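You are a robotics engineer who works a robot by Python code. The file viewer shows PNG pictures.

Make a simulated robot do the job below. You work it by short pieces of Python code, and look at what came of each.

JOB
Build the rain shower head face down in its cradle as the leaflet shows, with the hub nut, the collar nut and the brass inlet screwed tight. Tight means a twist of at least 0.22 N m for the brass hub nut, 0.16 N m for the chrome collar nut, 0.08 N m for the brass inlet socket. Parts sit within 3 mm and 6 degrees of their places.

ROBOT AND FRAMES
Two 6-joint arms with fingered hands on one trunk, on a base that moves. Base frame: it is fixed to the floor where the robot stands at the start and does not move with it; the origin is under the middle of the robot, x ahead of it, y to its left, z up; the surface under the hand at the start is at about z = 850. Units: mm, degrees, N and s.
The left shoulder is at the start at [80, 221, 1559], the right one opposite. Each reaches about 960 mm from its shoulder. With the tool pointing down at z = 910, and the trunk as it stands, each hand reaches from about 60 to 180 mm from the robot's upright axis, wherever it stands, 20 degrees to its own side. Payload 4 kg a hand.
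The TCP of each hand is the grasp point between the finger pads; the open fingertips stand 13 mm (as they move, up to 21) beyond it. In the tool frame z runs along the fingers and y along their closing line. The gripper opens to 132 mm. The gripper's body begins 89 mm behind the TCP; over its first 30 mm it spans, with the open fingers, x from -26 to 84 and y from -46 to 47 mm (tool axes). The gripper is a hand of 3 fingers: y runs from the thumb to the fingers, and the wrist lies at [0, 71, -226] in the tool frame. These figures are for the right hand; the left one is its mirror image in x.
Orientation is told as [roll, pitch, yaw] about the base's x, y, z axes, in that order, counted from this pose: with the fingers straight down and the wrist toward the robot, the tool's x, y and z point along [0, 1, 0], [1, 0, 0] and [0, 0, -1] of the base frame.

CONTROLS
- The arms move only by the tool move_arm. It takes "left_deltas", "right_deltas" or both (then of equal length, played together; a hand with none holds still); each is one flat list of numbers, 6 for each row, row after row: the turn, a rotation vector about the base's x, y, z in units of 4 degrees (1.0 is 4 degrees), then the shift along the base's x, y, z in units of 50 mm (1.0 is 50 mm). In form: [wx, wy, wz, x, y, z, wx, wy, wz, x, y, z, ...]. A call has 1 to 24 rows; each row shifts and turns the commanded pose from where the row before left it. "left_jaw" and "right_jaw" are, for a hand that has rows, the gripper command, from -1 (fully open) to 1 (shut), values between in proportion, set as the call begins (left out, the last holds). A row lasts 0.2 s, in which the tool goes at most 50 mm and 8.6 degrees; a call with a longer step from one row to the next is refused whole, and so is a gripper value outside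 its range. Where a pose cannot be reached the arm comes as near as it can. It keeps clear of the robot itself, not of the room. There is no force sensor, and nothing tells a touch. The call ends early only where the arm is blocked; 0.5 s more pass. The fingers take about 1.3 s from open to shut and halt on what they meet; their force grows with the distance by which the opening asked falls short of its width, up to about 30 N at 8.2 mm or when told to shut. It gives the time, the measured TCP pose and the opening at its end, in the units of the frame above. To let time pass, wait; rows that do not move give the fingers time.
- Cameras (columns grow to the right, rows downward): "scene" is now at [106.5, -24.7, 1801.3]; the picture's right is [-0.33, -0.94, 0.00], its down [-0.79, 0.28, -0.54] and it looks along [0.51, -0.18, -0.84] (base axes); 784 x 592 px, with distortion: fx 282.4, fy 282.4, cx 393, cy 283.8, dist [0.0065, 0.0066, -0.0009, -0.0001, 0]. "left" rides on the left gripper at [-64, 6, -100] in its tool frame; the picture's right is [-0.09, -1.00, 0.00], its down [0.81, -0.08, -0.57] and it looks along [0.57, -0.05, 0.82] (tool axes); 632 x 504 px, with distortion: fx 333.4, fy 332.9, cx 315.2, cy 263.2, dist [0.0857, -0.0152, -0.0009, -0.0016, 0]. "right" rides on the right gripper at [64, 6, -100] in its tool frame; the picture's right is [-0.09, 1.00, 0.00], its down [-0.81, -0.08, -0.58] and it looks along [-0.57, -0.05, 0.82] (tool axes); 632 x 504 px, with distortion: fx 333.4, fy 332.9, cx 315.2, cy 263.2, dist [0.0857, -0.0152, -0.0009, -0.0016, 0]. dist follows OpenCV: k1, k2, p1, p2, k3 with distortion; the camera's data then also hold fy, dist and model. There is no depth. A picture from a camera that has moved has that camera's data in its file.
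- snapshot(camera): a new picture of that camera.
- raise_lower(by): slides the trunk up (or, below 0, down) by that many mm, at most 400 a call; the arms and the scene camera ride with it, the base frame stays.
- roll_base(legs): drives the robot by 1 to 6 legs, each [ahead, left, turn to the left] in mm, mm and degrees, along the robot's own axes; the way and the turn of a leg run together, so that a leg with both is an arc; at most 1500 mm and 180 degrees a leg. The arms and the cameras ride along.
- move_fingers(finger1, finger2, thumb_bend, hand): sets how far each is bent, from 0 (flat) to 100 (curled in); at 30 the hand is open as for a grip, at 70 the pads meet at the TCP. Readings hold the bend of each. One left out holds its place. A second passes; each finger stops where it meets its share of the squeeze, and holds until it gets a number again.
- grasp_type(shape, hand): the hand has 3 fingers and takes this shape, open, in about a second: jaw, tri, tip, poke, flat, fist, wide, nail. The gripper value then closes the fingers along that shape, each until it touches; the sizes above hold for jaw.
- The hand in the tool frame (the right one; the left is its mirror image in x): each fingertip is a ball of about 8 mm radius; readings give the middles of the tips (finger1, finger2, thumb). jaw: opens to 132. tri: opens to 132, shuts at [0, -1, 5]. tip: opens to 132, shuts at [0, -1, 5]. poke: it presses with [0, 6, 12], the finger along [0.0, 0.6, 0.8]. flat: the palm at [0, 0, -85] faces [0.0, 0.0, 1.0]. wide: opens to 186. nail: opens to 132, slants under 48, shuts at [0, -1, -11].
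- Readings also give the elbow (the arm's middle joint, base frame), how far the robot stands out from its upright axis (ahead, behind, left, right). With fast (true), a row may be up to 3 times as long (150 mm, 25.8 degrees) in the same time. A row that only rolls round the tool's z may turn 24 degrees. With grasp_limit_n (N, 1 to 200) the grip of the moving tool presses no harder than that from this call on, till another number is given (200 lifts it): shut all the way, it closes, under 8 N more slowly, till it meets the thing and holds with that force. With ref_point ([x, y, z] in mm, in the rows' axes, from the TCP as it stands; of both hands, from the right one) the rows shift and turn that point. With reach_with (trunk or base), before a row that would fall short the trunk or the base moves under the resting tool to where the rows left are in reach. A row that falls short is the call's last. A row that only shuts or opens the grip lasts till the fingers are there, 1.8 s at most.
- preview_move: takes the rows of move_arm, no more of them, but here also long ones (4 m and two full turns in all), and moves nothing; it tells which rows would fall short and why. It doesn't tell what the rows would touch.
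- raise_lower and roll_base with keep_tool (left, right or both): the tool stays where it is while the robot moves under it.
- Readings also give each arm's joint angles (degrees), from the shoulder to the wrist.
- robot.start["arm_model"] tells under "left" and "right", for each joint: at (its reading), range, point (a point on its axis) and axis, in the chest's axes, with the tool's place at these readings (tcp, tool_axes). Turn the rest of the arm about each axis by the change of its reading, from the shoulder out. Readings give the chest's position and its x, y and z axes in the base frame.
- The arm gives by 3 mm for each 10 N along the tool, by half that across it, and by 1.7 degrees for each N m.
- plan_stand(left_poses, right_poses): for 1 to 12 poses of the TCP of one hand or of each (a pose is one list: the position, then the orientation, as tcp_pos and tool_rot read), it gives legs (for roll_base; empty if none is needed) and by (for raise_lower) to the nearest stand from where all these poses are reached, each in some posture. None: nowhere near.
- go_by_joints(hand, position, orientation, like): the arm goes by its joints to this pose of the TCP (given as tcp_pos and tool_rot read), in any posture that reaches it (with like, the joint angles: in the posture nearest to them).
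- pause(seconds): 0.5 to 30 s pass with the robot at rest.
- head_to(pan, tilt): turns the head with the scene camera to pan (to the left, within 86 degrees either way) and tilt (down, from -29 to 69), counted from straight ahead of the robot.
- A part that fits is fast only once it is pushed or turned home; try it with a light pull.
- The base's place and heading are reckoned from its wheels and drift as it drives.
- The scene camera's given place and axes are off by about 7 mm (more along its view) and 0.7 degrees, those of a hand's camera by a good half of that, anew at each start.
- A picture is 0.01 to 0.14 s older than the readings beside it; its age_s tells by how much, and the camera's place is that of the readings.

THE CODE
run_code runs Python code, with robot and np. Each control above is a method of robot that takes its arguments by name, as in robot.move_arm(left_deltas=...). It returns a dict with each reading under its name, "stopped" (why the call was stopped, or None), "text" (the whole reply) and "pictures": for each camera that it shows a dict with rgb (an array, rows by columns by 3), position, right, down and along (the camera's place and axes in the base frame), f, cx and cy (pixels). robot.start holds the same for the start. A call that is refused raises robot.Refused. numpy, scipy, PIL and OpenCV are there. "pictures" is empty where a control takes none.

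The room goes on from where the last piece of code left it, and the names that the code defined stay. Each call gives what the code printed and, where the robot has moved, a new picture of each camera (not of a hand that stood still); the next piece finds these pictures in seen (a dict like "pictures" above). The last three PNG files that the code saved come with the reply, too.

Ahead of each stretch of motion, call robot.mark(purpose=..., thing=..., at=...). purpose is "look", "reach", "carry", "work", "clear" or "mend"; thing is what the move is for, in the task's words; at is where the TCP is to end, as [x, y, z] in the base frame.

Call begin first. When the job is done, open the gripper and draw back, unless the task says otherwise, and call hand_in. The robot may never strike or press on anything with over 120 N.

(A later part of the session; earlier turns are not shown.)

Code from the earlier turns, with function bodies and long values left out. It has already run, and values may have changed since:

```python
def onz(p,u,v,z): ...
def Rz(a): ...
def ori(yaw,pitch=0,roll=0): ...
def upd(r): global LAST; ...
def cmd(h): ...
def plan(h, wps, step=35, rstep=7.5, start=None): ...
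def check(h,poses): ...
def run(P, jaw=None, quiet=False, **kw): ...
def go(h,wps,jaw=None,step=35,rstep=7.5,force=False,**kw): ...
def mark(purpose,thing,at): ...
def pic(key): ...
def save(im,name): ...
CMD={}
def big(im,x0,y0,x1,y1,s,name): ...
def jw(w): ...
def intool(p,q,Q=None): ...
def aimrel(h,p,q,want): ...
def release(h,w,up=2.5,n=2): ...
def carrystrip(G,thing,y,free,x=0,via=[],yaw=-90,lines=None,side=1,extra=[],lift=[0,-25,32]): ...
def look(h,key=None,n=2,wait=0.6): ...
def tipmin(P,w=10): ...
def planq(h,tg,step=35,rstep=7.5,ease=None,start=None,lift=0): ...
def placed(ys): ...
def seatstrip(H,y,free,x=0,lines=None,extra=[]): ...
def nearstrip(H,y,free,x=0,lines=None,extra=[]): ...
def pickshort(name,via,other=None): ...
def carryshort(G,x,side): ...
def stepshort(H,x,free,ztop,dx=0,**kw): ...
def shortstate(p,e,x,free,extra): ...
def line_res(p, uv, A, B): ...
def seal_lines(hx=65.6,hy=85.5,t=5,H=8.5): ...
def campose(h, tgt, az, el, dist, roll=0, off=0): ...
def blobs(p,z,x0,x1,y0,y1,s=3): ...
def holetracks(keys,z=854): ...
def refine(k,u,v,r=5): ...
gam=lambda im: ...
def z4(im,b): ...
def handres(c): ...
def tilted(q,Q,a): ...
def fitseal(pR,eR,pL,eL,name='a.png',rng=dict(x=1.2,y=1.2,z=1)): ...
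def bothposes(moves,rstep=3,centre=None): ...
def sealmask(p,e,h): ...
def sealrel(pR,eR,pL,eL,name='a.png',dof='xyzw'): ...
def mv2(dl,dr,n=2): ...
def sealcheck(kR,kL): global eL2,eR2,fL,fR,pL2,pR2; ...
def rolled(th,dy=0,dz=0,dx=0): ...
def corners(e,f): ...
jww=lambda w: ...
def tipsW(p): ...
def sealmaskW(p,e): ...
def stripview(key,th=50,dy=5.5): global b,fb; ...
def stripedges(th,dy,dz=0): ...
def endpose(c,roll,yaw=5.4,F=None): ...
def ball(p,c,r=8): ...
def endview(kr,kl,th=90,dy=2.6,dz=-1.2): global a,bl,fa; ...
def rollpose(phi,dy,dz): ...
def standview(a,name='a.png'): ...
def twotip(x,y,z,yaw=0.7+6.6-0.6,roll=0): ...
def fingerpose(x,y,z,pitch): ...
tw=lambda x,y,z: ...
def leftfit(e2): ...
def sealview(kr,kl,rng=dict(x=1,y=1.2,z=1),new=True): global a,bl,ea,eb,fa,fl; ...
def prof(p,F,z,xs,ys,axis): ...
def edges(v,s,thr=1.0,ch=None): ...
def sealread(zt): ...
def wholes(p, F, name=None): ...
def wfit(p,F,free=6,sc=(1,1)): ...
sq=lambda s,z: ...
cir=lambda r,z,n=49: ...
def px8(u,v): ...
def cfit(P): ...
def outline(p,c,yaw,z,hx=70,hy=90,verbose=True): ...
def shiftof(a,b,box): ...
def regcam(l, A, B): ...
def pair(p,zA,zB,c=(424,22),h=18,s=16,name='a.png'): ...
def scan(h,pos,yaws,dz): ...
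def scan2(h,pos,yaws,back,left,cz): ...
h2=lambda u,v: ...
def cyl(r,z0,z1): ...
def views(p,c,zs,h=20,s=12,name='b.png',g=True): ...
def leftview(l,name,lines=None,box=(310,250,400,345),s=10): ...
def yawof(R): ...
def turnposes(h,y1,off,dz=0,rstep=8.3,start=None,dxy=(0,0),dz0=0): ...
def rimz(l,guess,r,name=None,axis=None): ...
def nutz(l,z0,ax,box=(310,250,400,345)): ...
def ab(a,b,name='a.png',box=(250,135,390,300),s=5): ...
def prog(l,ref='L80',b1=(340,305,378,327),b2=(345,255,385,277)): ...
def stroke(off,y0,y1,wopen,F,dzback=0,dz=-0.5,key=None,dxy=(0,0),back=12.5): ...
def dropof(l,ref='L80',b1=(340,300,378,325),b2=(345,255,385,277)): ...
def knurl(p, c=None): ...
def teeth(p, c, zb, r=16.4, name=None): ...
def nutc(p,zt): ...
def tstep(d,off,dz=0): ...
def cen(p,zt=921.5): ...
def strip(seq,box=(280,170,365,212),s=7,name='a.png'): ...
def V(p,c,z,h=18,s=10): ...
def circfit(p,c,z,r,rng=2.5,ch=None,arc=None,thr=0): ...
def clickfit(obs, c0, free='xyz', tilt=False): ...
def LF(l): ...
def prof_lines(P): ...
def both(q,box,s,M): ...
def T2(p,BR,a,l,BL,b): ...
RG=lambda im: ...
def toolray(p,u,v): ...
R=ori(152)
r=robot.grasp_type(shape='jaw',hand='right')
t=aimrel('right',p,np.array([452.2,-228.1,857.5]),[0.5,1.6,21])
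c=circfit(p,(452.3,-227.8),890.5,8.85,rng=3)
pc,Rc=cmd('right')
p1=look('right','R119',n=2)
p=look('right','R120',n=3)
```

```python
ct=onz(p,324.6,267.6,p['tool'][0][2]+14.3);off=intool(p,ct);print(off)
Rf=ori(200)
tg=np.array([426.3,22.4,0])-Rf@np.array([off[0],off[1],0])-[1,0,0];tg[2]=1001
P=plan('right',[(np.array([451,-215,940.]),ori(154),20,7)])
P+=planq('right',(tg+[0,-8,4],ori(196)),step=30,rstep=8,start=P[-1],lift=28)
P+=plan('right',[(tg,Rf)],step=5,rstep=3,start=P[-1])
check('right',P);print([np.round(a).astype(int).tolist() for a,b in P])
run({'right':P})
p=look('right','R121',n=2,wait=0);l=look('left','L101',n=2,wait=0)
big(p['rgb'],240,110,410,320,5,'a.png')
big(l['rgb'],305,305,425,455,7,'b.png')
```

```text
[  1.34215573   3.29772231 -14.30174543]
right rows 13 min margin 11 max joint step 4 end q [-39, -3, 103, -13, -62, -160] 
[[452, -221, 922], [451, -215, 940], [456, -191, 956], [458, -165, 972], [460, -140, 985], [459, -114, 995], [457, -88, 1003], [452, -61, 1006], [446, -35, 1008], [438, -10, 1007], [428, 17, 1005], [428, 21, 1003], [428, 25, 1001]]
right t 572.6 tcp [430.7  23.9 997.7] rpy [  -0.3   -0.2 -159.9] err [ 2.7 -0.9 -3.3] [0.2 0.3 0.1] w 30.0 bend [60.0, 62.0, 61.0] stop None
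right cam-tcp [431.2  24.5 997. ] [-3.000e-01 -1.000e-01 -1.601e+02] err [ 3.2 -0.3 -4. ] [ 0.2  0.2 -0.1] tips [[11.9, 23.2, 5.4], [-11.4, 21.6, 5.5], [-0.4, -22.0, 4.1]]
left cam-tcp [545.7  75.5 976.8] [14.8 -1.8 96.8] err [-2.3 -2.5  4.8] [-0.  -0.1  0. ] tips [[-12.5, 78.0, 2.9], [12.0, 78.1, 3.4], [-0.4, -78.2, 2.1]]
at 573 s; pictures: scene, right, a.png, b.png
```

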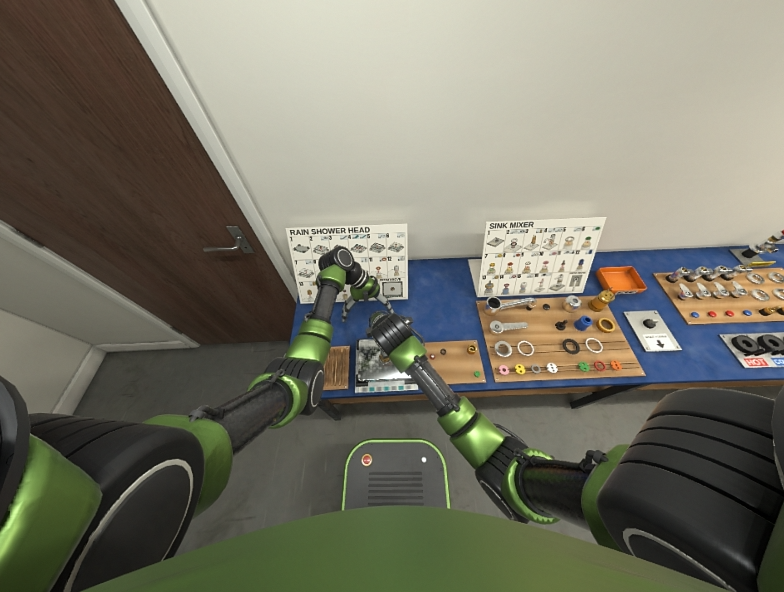

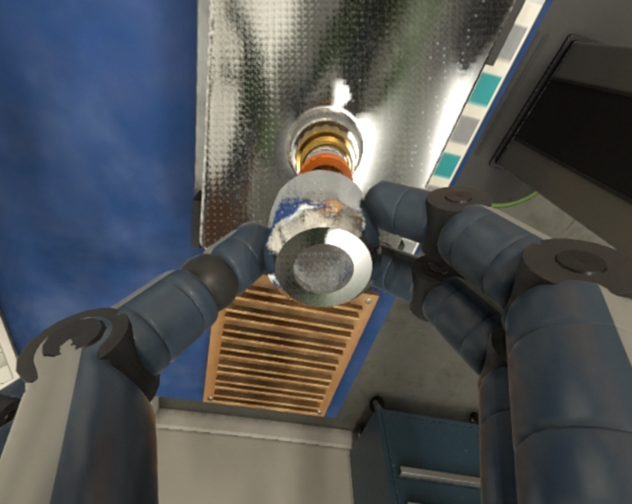

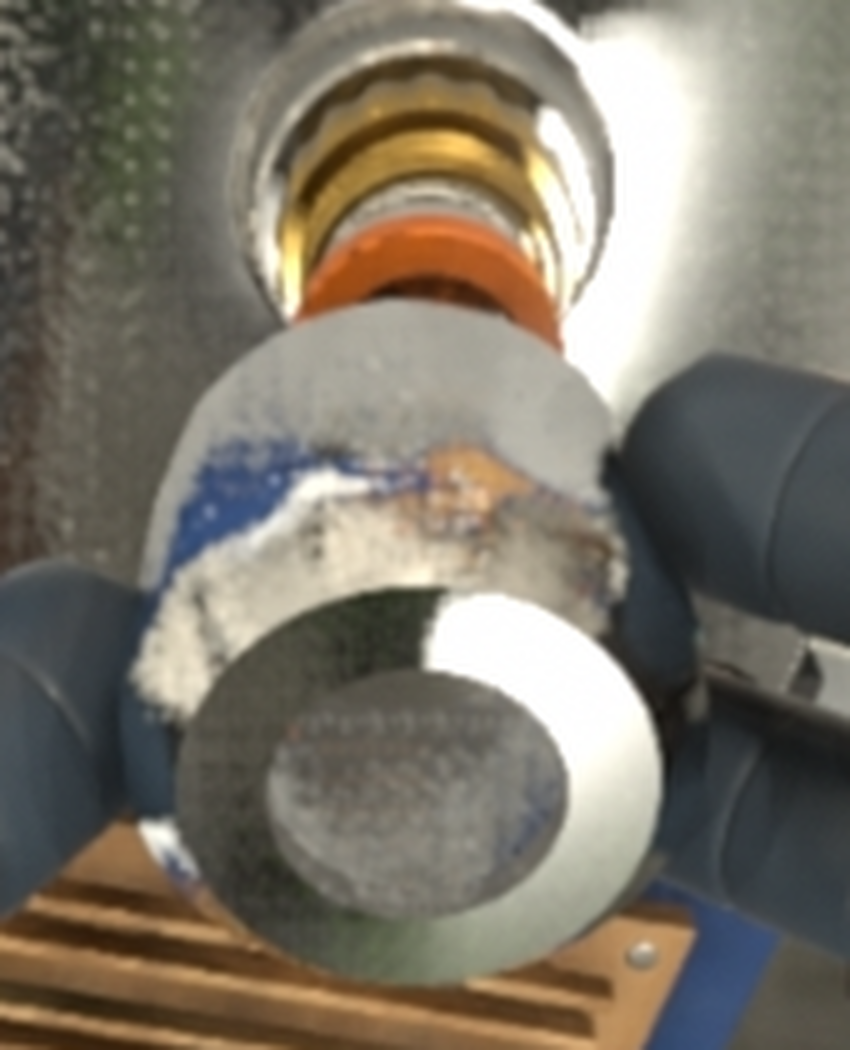

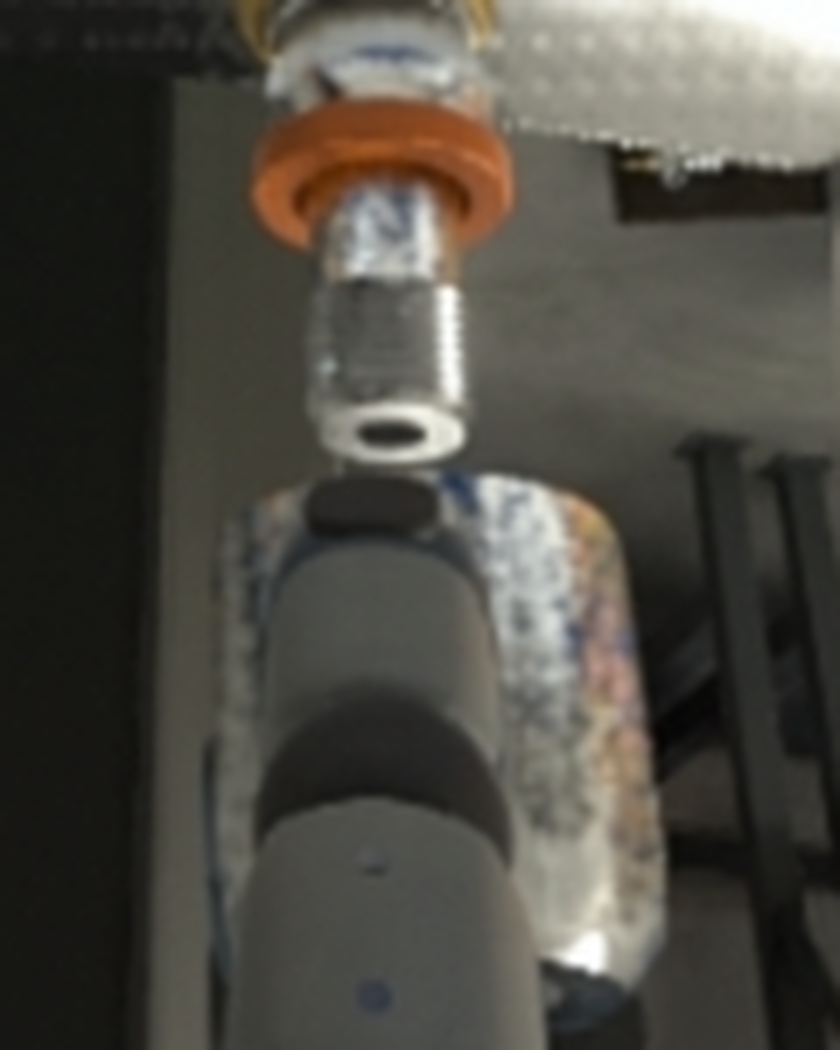

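```python
import inspect
print(cmd('right'),off, yawof(cmd('right')[1]))
p=pic('R121');l=pic('L101')
print(p['tool'])
big(l['rgb'],305,305,425,455,7,'a.png')
save(p['rgb'],'b.png');save(l['rgb'],'c.png')
```

```text
(array([ 427.93980102,   24.78910129, 1001.        ]), array([[ 0.34202014, -0.93969262,  0.        ],
       [-0.93969262, -0.34202014,  0.        ],
       [ 0.        ,  0.        , -1.        ]])) [  1.34215573   3.29772231 -14.30174543] 199.99999999999997
(array([431.16878266,  24.45861258, 996.99988468]), array([[ 0.34079276, -0.94013245, -0.00335566],
       [-0.94012601, -0.34080444,  0.00392661],
       [-0.00483516,  0.00181659, -0.99998666]]))
at 573 s; pictures: a.png, b.png, c.png
```

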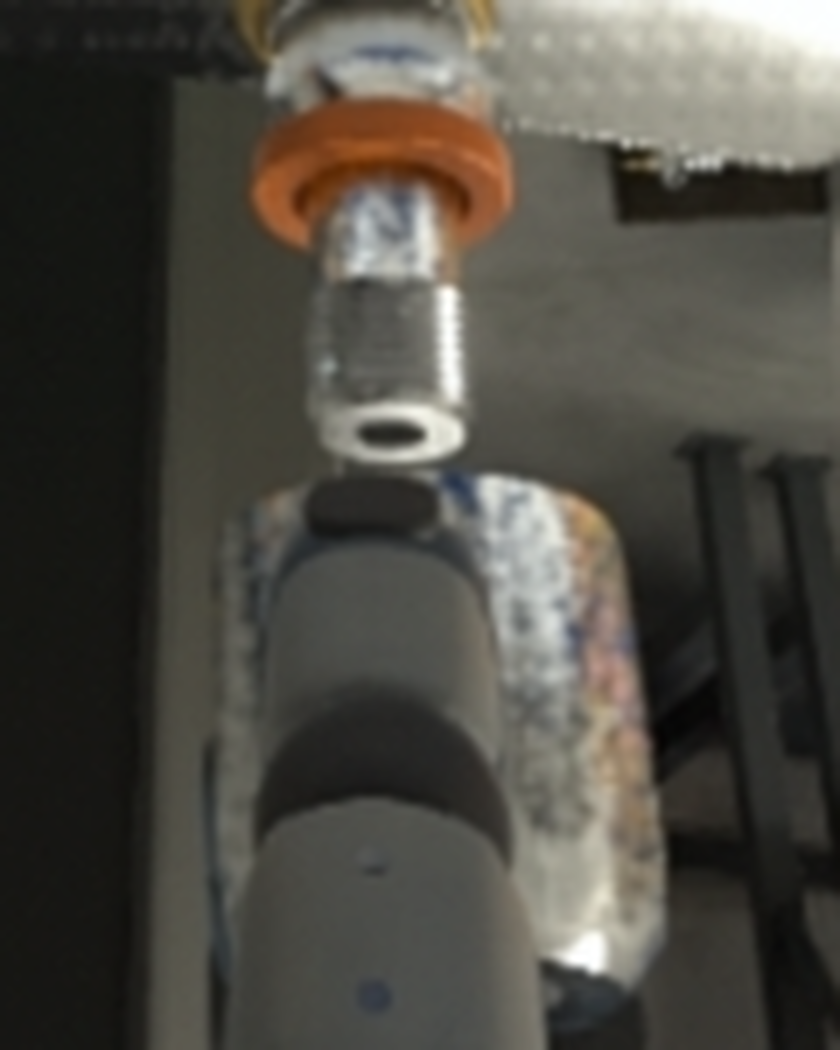

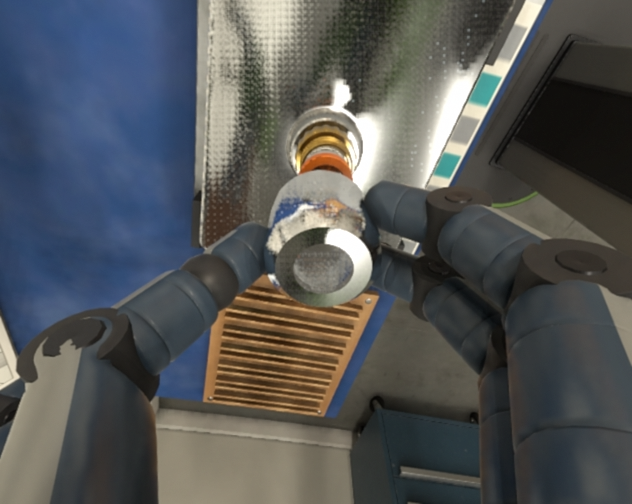

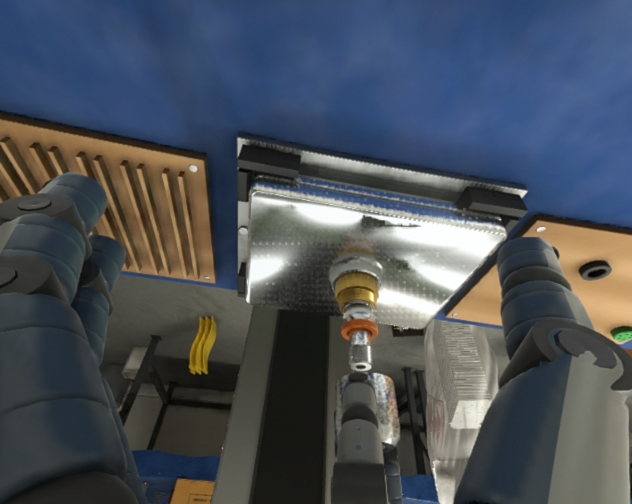

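```python
pc,Rc=cmd('right')
mark('carry','chrome collar nut',[426.5,27,972])
q=pc+np.array([-1.5,2.3,0])
go('right',[(q+[0,0,-8],Rc,8,7.5),(q+[0,0,-28],Rc,8,7.5)])
p=look('right','R122');l=look('left','L102',n=3,wait=0)
print(p['tool'][0],cmd('right')[0])
big(l['rgb'],305,275,425,425,7,'a.png')
big(p['rgb'],245,100,405,320,5,'b.png')
```

```text
right t 573.9 tcp [428.6  26.2 971.9] rpy [  -0.3   -0.2 -159.9] err [ 2.2 -0.8 -1.1] [0.2 0.3 0.1] w 30.0 bend [60.0, 62.0, 61.0] stop None
right cam-tcp [428.9  25.3 971.1] [-3.000e-01 -1.000e-01 -1.601e+02] err [ 2.5 -1.7 -1.9] [ 0.2  0.2 -0.1] tips [[11.9, 23.2, 5.4], [-11.4, 21.6, 5.5], [-0.4, -22.0, 4.1]]
left cam-tcp [545.7  75.5 976.8] [14.8 -1.8 96.8] err [-2.3 -2.5  4.8] [-0.  -0.1  0. ] tips [[-12.5, 78.0, 2.9], [12.0, 78.1, 3.4], [-0.4, -78.2, 2.1]]
[428.9026039   25.34006078 971.118639  ] [426.43980102  27.08910129 973.        ]
at 574 s; pictures: scene, right, a.png, b.png
```

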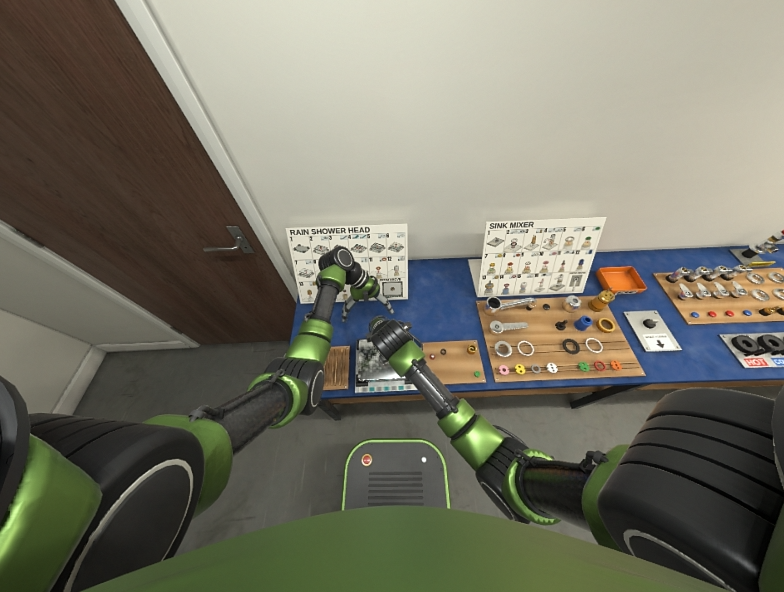

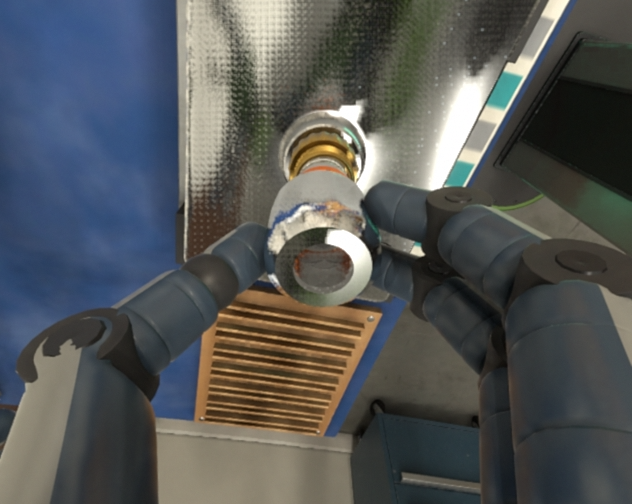

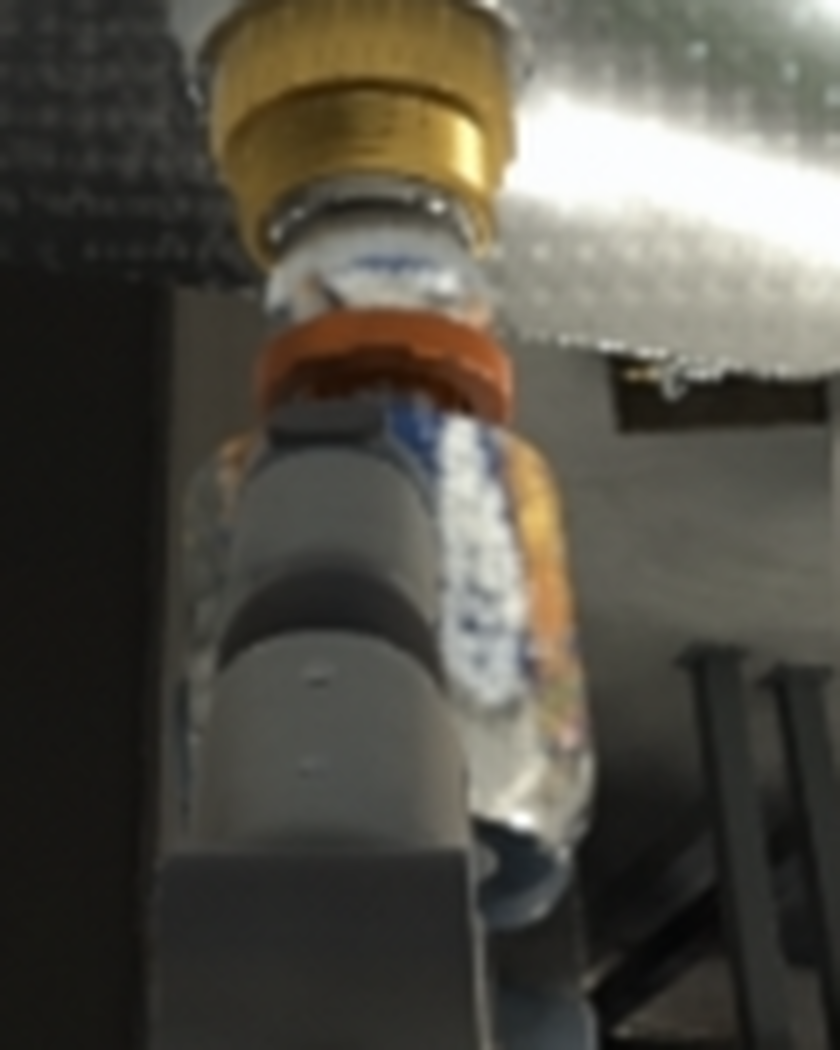

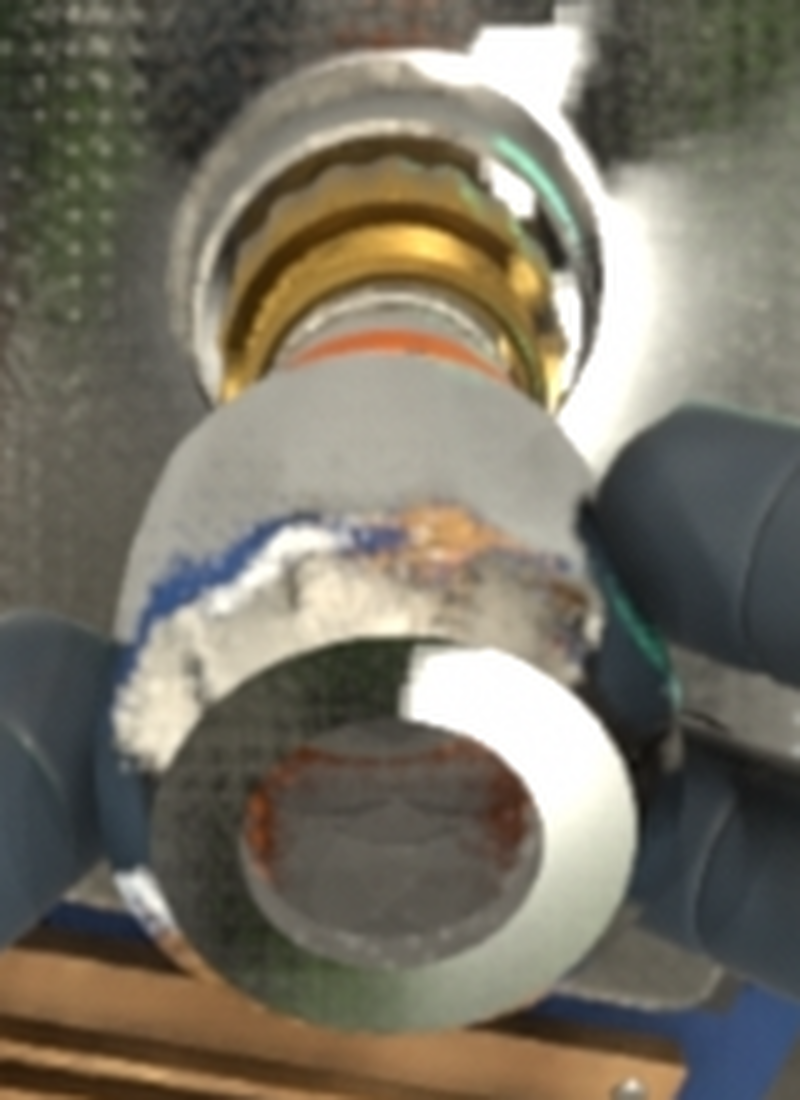

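```python
pc,Rc=cmd('right')
mark('carry','chrome collar nut',[426.3,26.3,950])
q=pc+np.array([-0.1,-0.8,0])
go('right',[(q+[0,0,-4],Rc,4,7.5),(q+[0,0,-13],Rc,3,7.5)])
p=look('right','R123');l=look('left','L103',n=3,wait=0)
print(p['tool'][0],cmd('right')[0])
big(l['rgb'],305,275,425,425,7,'a.png')
big(p['rgb'],245,100,405,320,5,'b.png')
```

```text
right t 575.9 tcp [428.   25.3 957.4] rpy [-3.000e-01 -1.000e-01 -1.599e+02] err [ 1.7 -1.  -2.6] [0.2 0.2 0.1] w 30.0 bend [60.0, 62.0, 61.0] stop None
right cam-tcp [428.7  25.6 957.8] [  -0.3   -0.2 -160.1] err [ 2.4 -0.6 -2.2] [ 0.2  0.3 -0.1] tips [[11.9, 23.2, 5.4], [-11.4, 21.6, 5.5], [-0.4, -22.0, 4.1]]
left cam-tcp [545.7  75.5 976.8] [14.8 -1.8 96.8] err [-2.3 -2.5  4.8] [-0.  -0.1  0. ] tips [[-12.5, 78.0, 2.9], [12.0, 78.1, 3.4], [-0.4, -78.2, 2.1]]
[428.72589375  25.64111765 957.83703414] [426.33980102  26.28910129 960.        ]
at 577 s; pictures: scene, right, a.png, b.png
```

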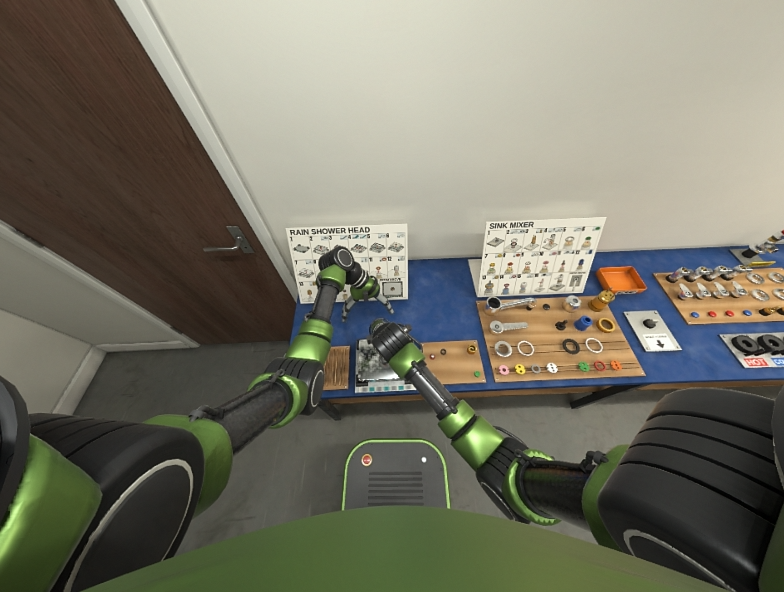

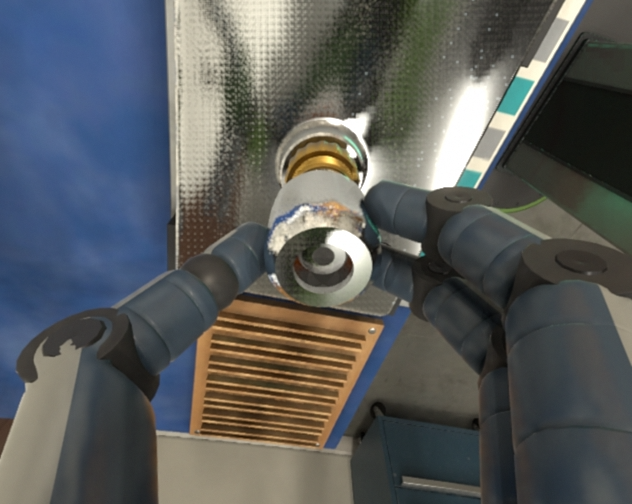

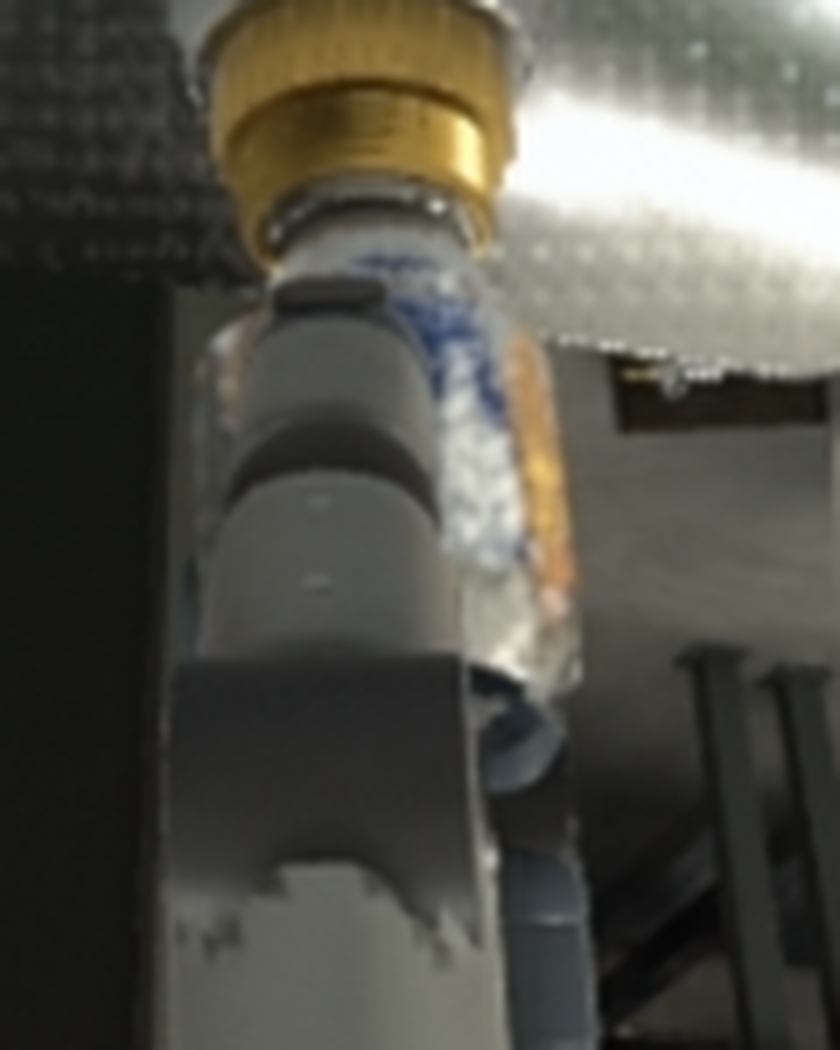

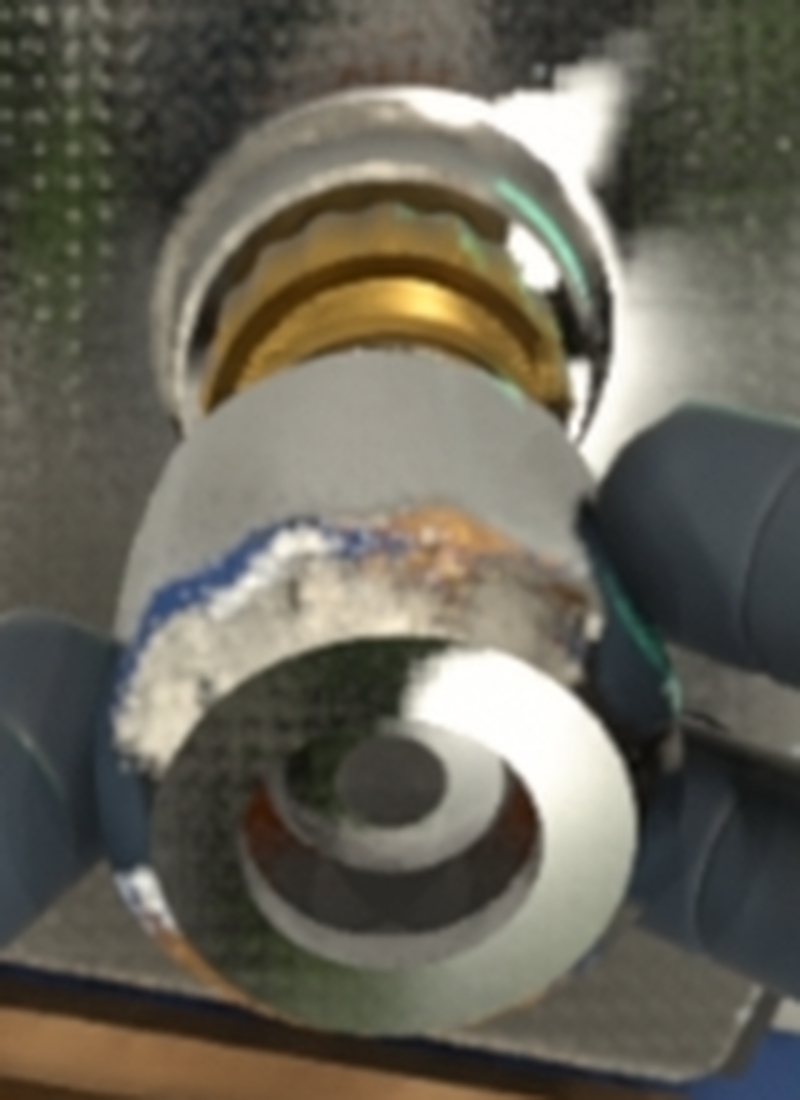

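```python
pc,Rc=cmd('right')
mark('carry','chrome collar nut',[426.3,26.3,944])
go('right',[(pc+[0,0,-6],Rc,3,7.5),(pc+[0,0,-15],Rc,3,7.5)])
p=look('right','R124');l=look('left','L104',n=3,wait=0)
print(p['tool'][0],cmd('right')[0])
big(l['rgb'],305,260,425,410,7,'a.png')
big(p['rgb'],245,100,405,320,5,'b.png')
```

```text
right t 577.9 tcp [427.5  23.9 944.5] rpy [  -0.3   -0.2 -159.9] err [ 1.1 -2.4 -0.5] [0.2 0.3 0.1] w 28.7 bend [61.0, 62.0, 61.0] stop None
right cam-tcp [427.1  25.1 942.6] [-3.0e-01 -1.0e-01 -1.6e+02] err [ 0.7 -1.2 -2.4] [ 0.2  0.2 -0. ] tips [[12.0, 23.4, 5.0], [-11.4, 21.6, 5.5], [-0.3, -23.3, 4.3]]
left cam-tcp [545.7  75.5 976.8] [14.8 -1.8 96.8] err [-2.3 -2.5  4.8] [-0.  -0.1  0. ] tips [[-12.5, 78.0, 2.9], [12.0, 78.1, 3.4], [-0.4, -78.2, 2.1]]
[427.05267966  25.08818642 942.61406206] [426.33980102  26.28910129 945.        ]
at 579 s; pictures: scene, right, a.png, b.png
```

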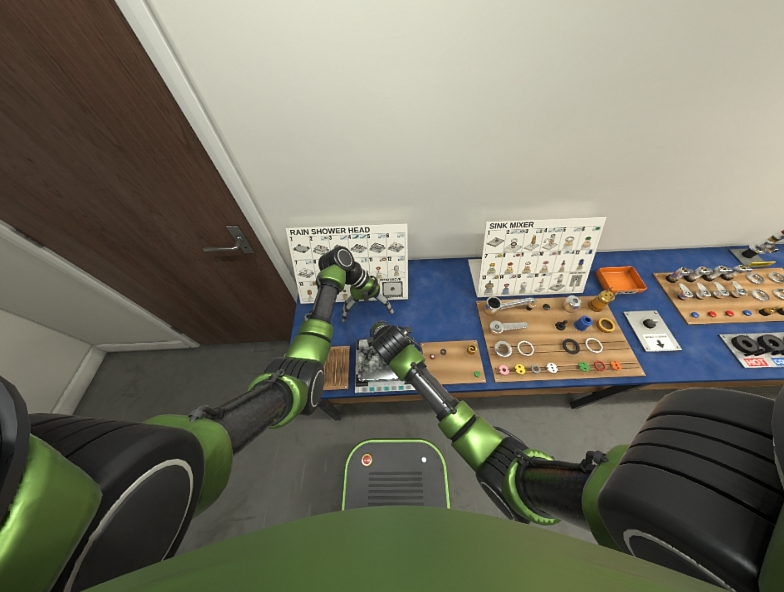

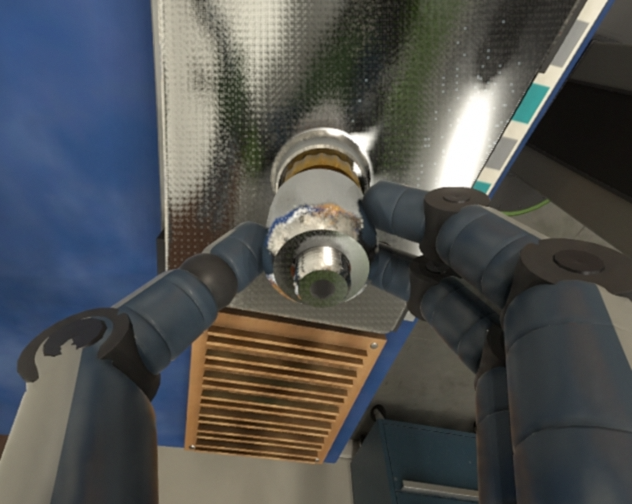

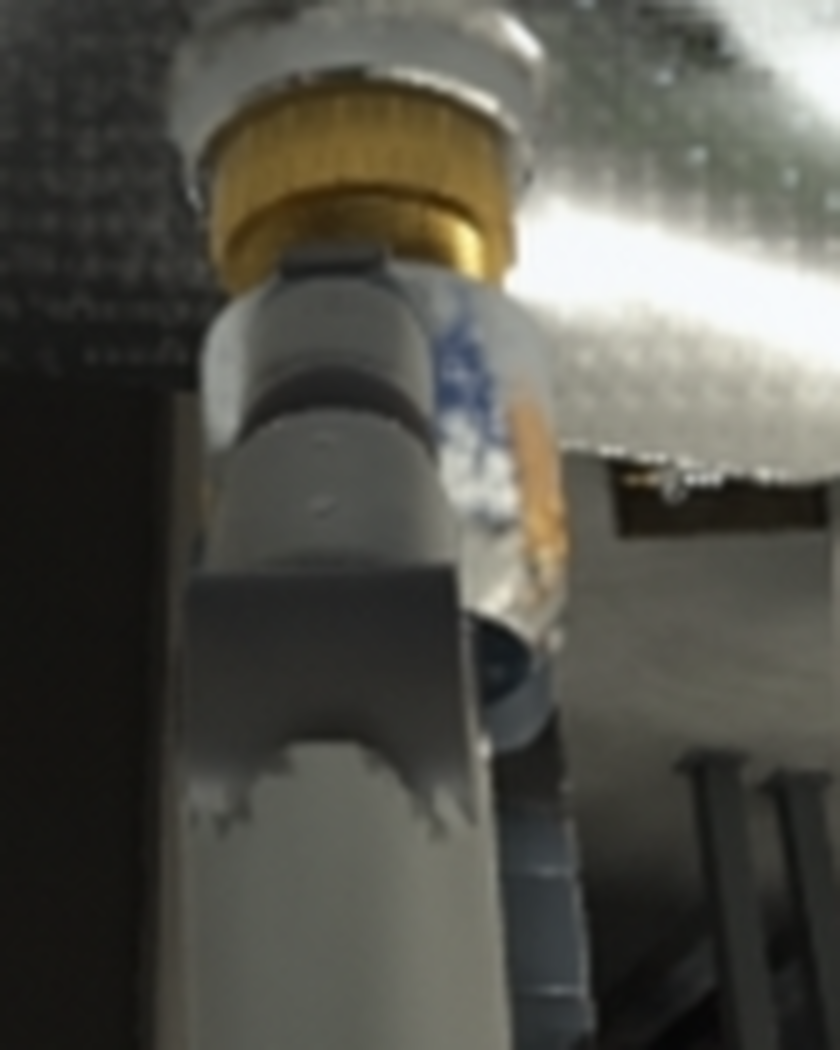

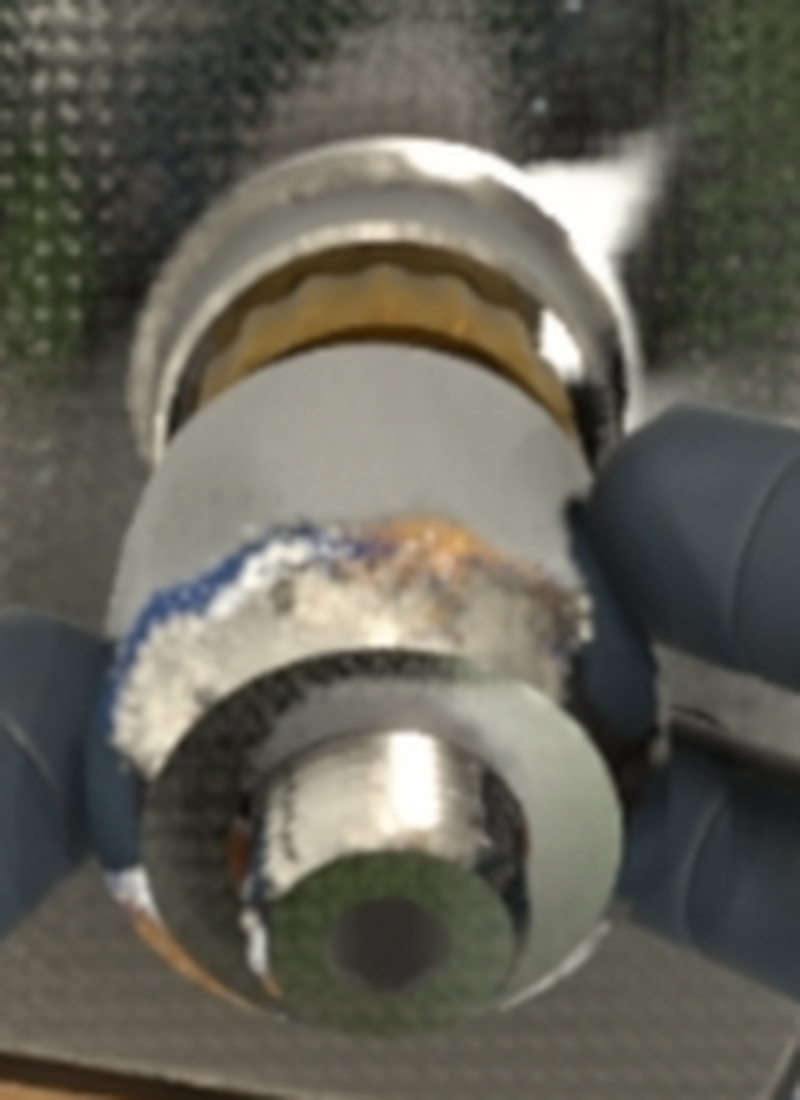

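```python
pc,Rc=cmd('right')
mark('carry','chrome collar nut',[426.3,26.3,937])
go('right',[(pc+[0,0.3,-6],Rc,2,7.5)])
p=look('right','R125');l=look('left','L105',n=3,wait=0)
print(p['tool'][0],cmd('right')[0])
big(l['rgb'],305,260,425,410,7,'a.png')
big(p['rgb'],245,100,405,320,5,'b.png')
```

```text
right t 579.5 tcp [427.1  26.2 938.1] rpy [  -0.3   -0.2 -159.9] err [ 0.7 -0.4 -0.9] [0.2 0.3 0.1] w 27.9 bend [61.0, 62.0, 62.0] stop None
right cam-tcp [427.7  26.4 937.2] [  -0.2   -0.2 -160.1] err [ 1.4 -0.2 -1.8] [ 0.1  0.3 -0.1] tips [[12.0, 24.6, 4.9], [-11.4, 21.6, 5.5], [-0.3, -23.3, 4.3]]
left cam-tcp [545.4  75.3 976.9] [14.8 -1.8 96.8] err [-2.6 -2.7  4.9] [-0.  -0.1  0. ] tips [[-12.5, 78.0, 2.9], [12.0, 78.1, 3.4], [-0.4, -78.2, 2.1]]
[427.70482667  26.36409152 937.18622642] [426.33980102  26.58910129 939.        ]
at 580 s; pictures: scene, right, a.png, b.png
```

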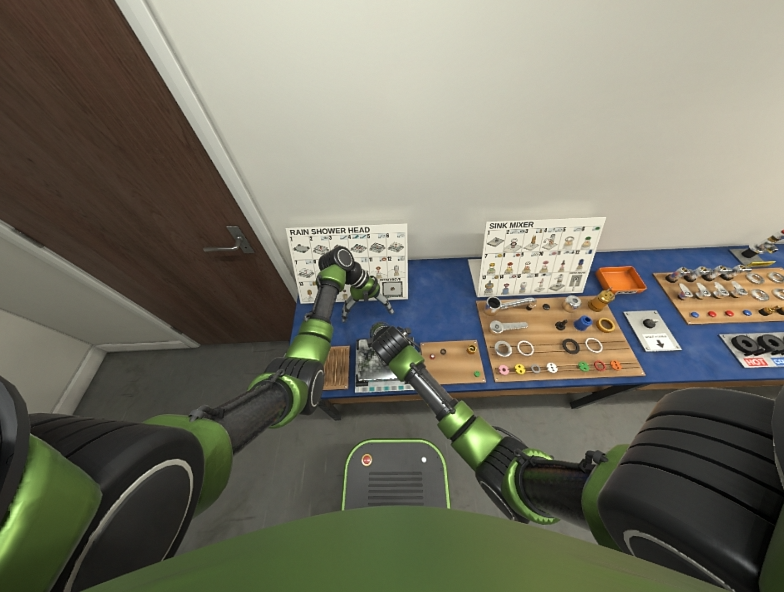

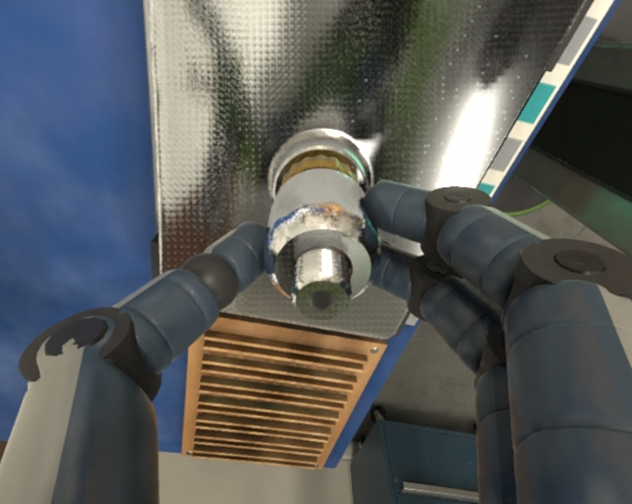

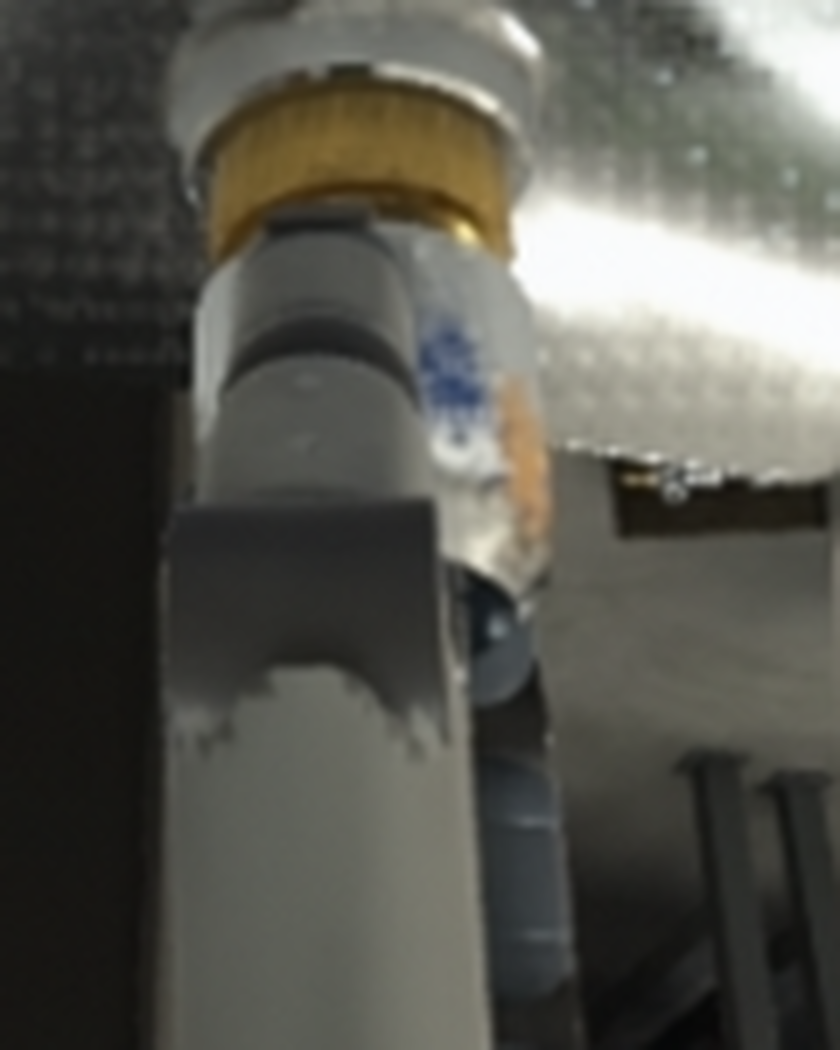

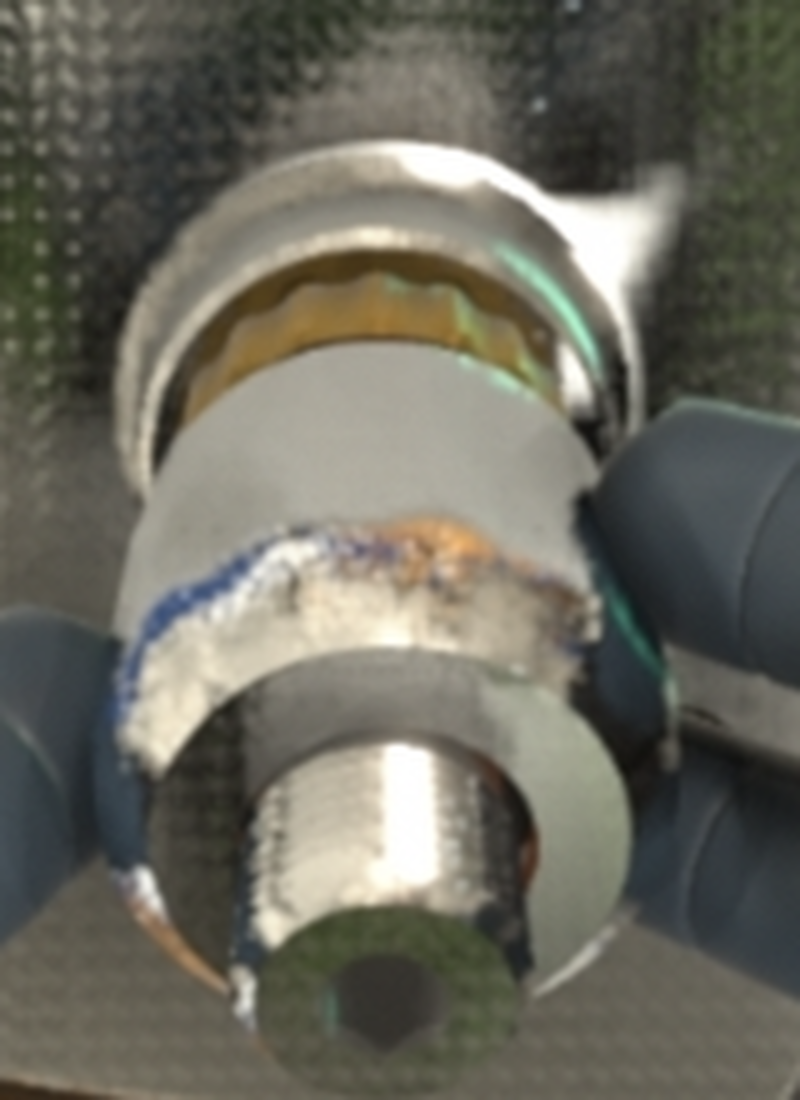

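```python
pc,Rc=cmd('right')
mark('work','chrome collar nut',[426.3,26.3,936])
go('right',[(pc+[-0.5,-0.3,-2],Rc,2,7.5)])
p=look('right','R126');l=look('left','L106',n=3,wait=0)
print(p['tool'][0],cmd('right')[0])
print(shiftof(pic('R125'),p,(300,222,345,240)))
big(l['rgb'],305,260,425,410,7,'a.png')
big(p['rgb'],245,100,405,320,5,'b.png')
for y in [204,150,120,100,95,92,90]:
    P=turnposes('right',y,off)
    try: print(y,check('right',P))
    except Exception as e: print(e)
```

```text
right t 580.6 tcp [427.4  26.4 937.6] rpy [  -0.3   -0.2 -159.9] err [1.5 0.1 0.6] [0.2 0.3 0.1] w 27.8 bend [60.0, 62.0, 62.0] stop None
right cam-tcp [426.6  25.3 938.2] [-3.0e-01 -1.0e-01 -1.6e+02] err [ 0.7 -1.   1.2] [ 0.2  0.2 -0. ] tips [[12.0, 24.6, 4.9], [-11.4, 21.6, 5.5], [0.8, -22.3, 4.2]]
left cam-tcp [545.2  75.3 977.1] [14.8 -1.8 96.8] err [-2.8 -2.7  5.1] [-0.  -0.1  0. ] tips [[-12.5, 78.0, 2.9], [12.0, 78.1, 3.4], [-0.4, -78.2, 2.1]]
[426.56429626  25.2754016  938.17010395] [425.83980102  26.28910129 937.        ]
(array([0.77, 0.84], dtype=float32), 0.983)
right rows 1 min margin 9 max joint step 0 end q [-39, -3, 93, -11, -51, -163] 
204 9
right rows 7 min margin 24 max joint step 9 end q [-45, 4, 85, -39, -79, -102] 
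150 24
right rows 10 min margin 18 max joint step 10 end q [-45, 9, 78, -39, -97, -78] 
120 18
right rows 13 min margin 7 max joint step 10 end q [-44, 13, 73, -34, -107, -62] 
100 7
right rows 13 min margin 5 max joint step 10 end q [-44, 14, 72, -33, -110, -58] 
95 5
right rows 14 min margin 4 max joint step 10 end q [-43, 14, 72, -32, -111, -55] 
92 4
right rows 14 min margin 3 max joint step 10 end q [-43, 14, 71, -31, -112, -53] 
90 3
at 581 s; pictures: scene, a.png, b.png
```

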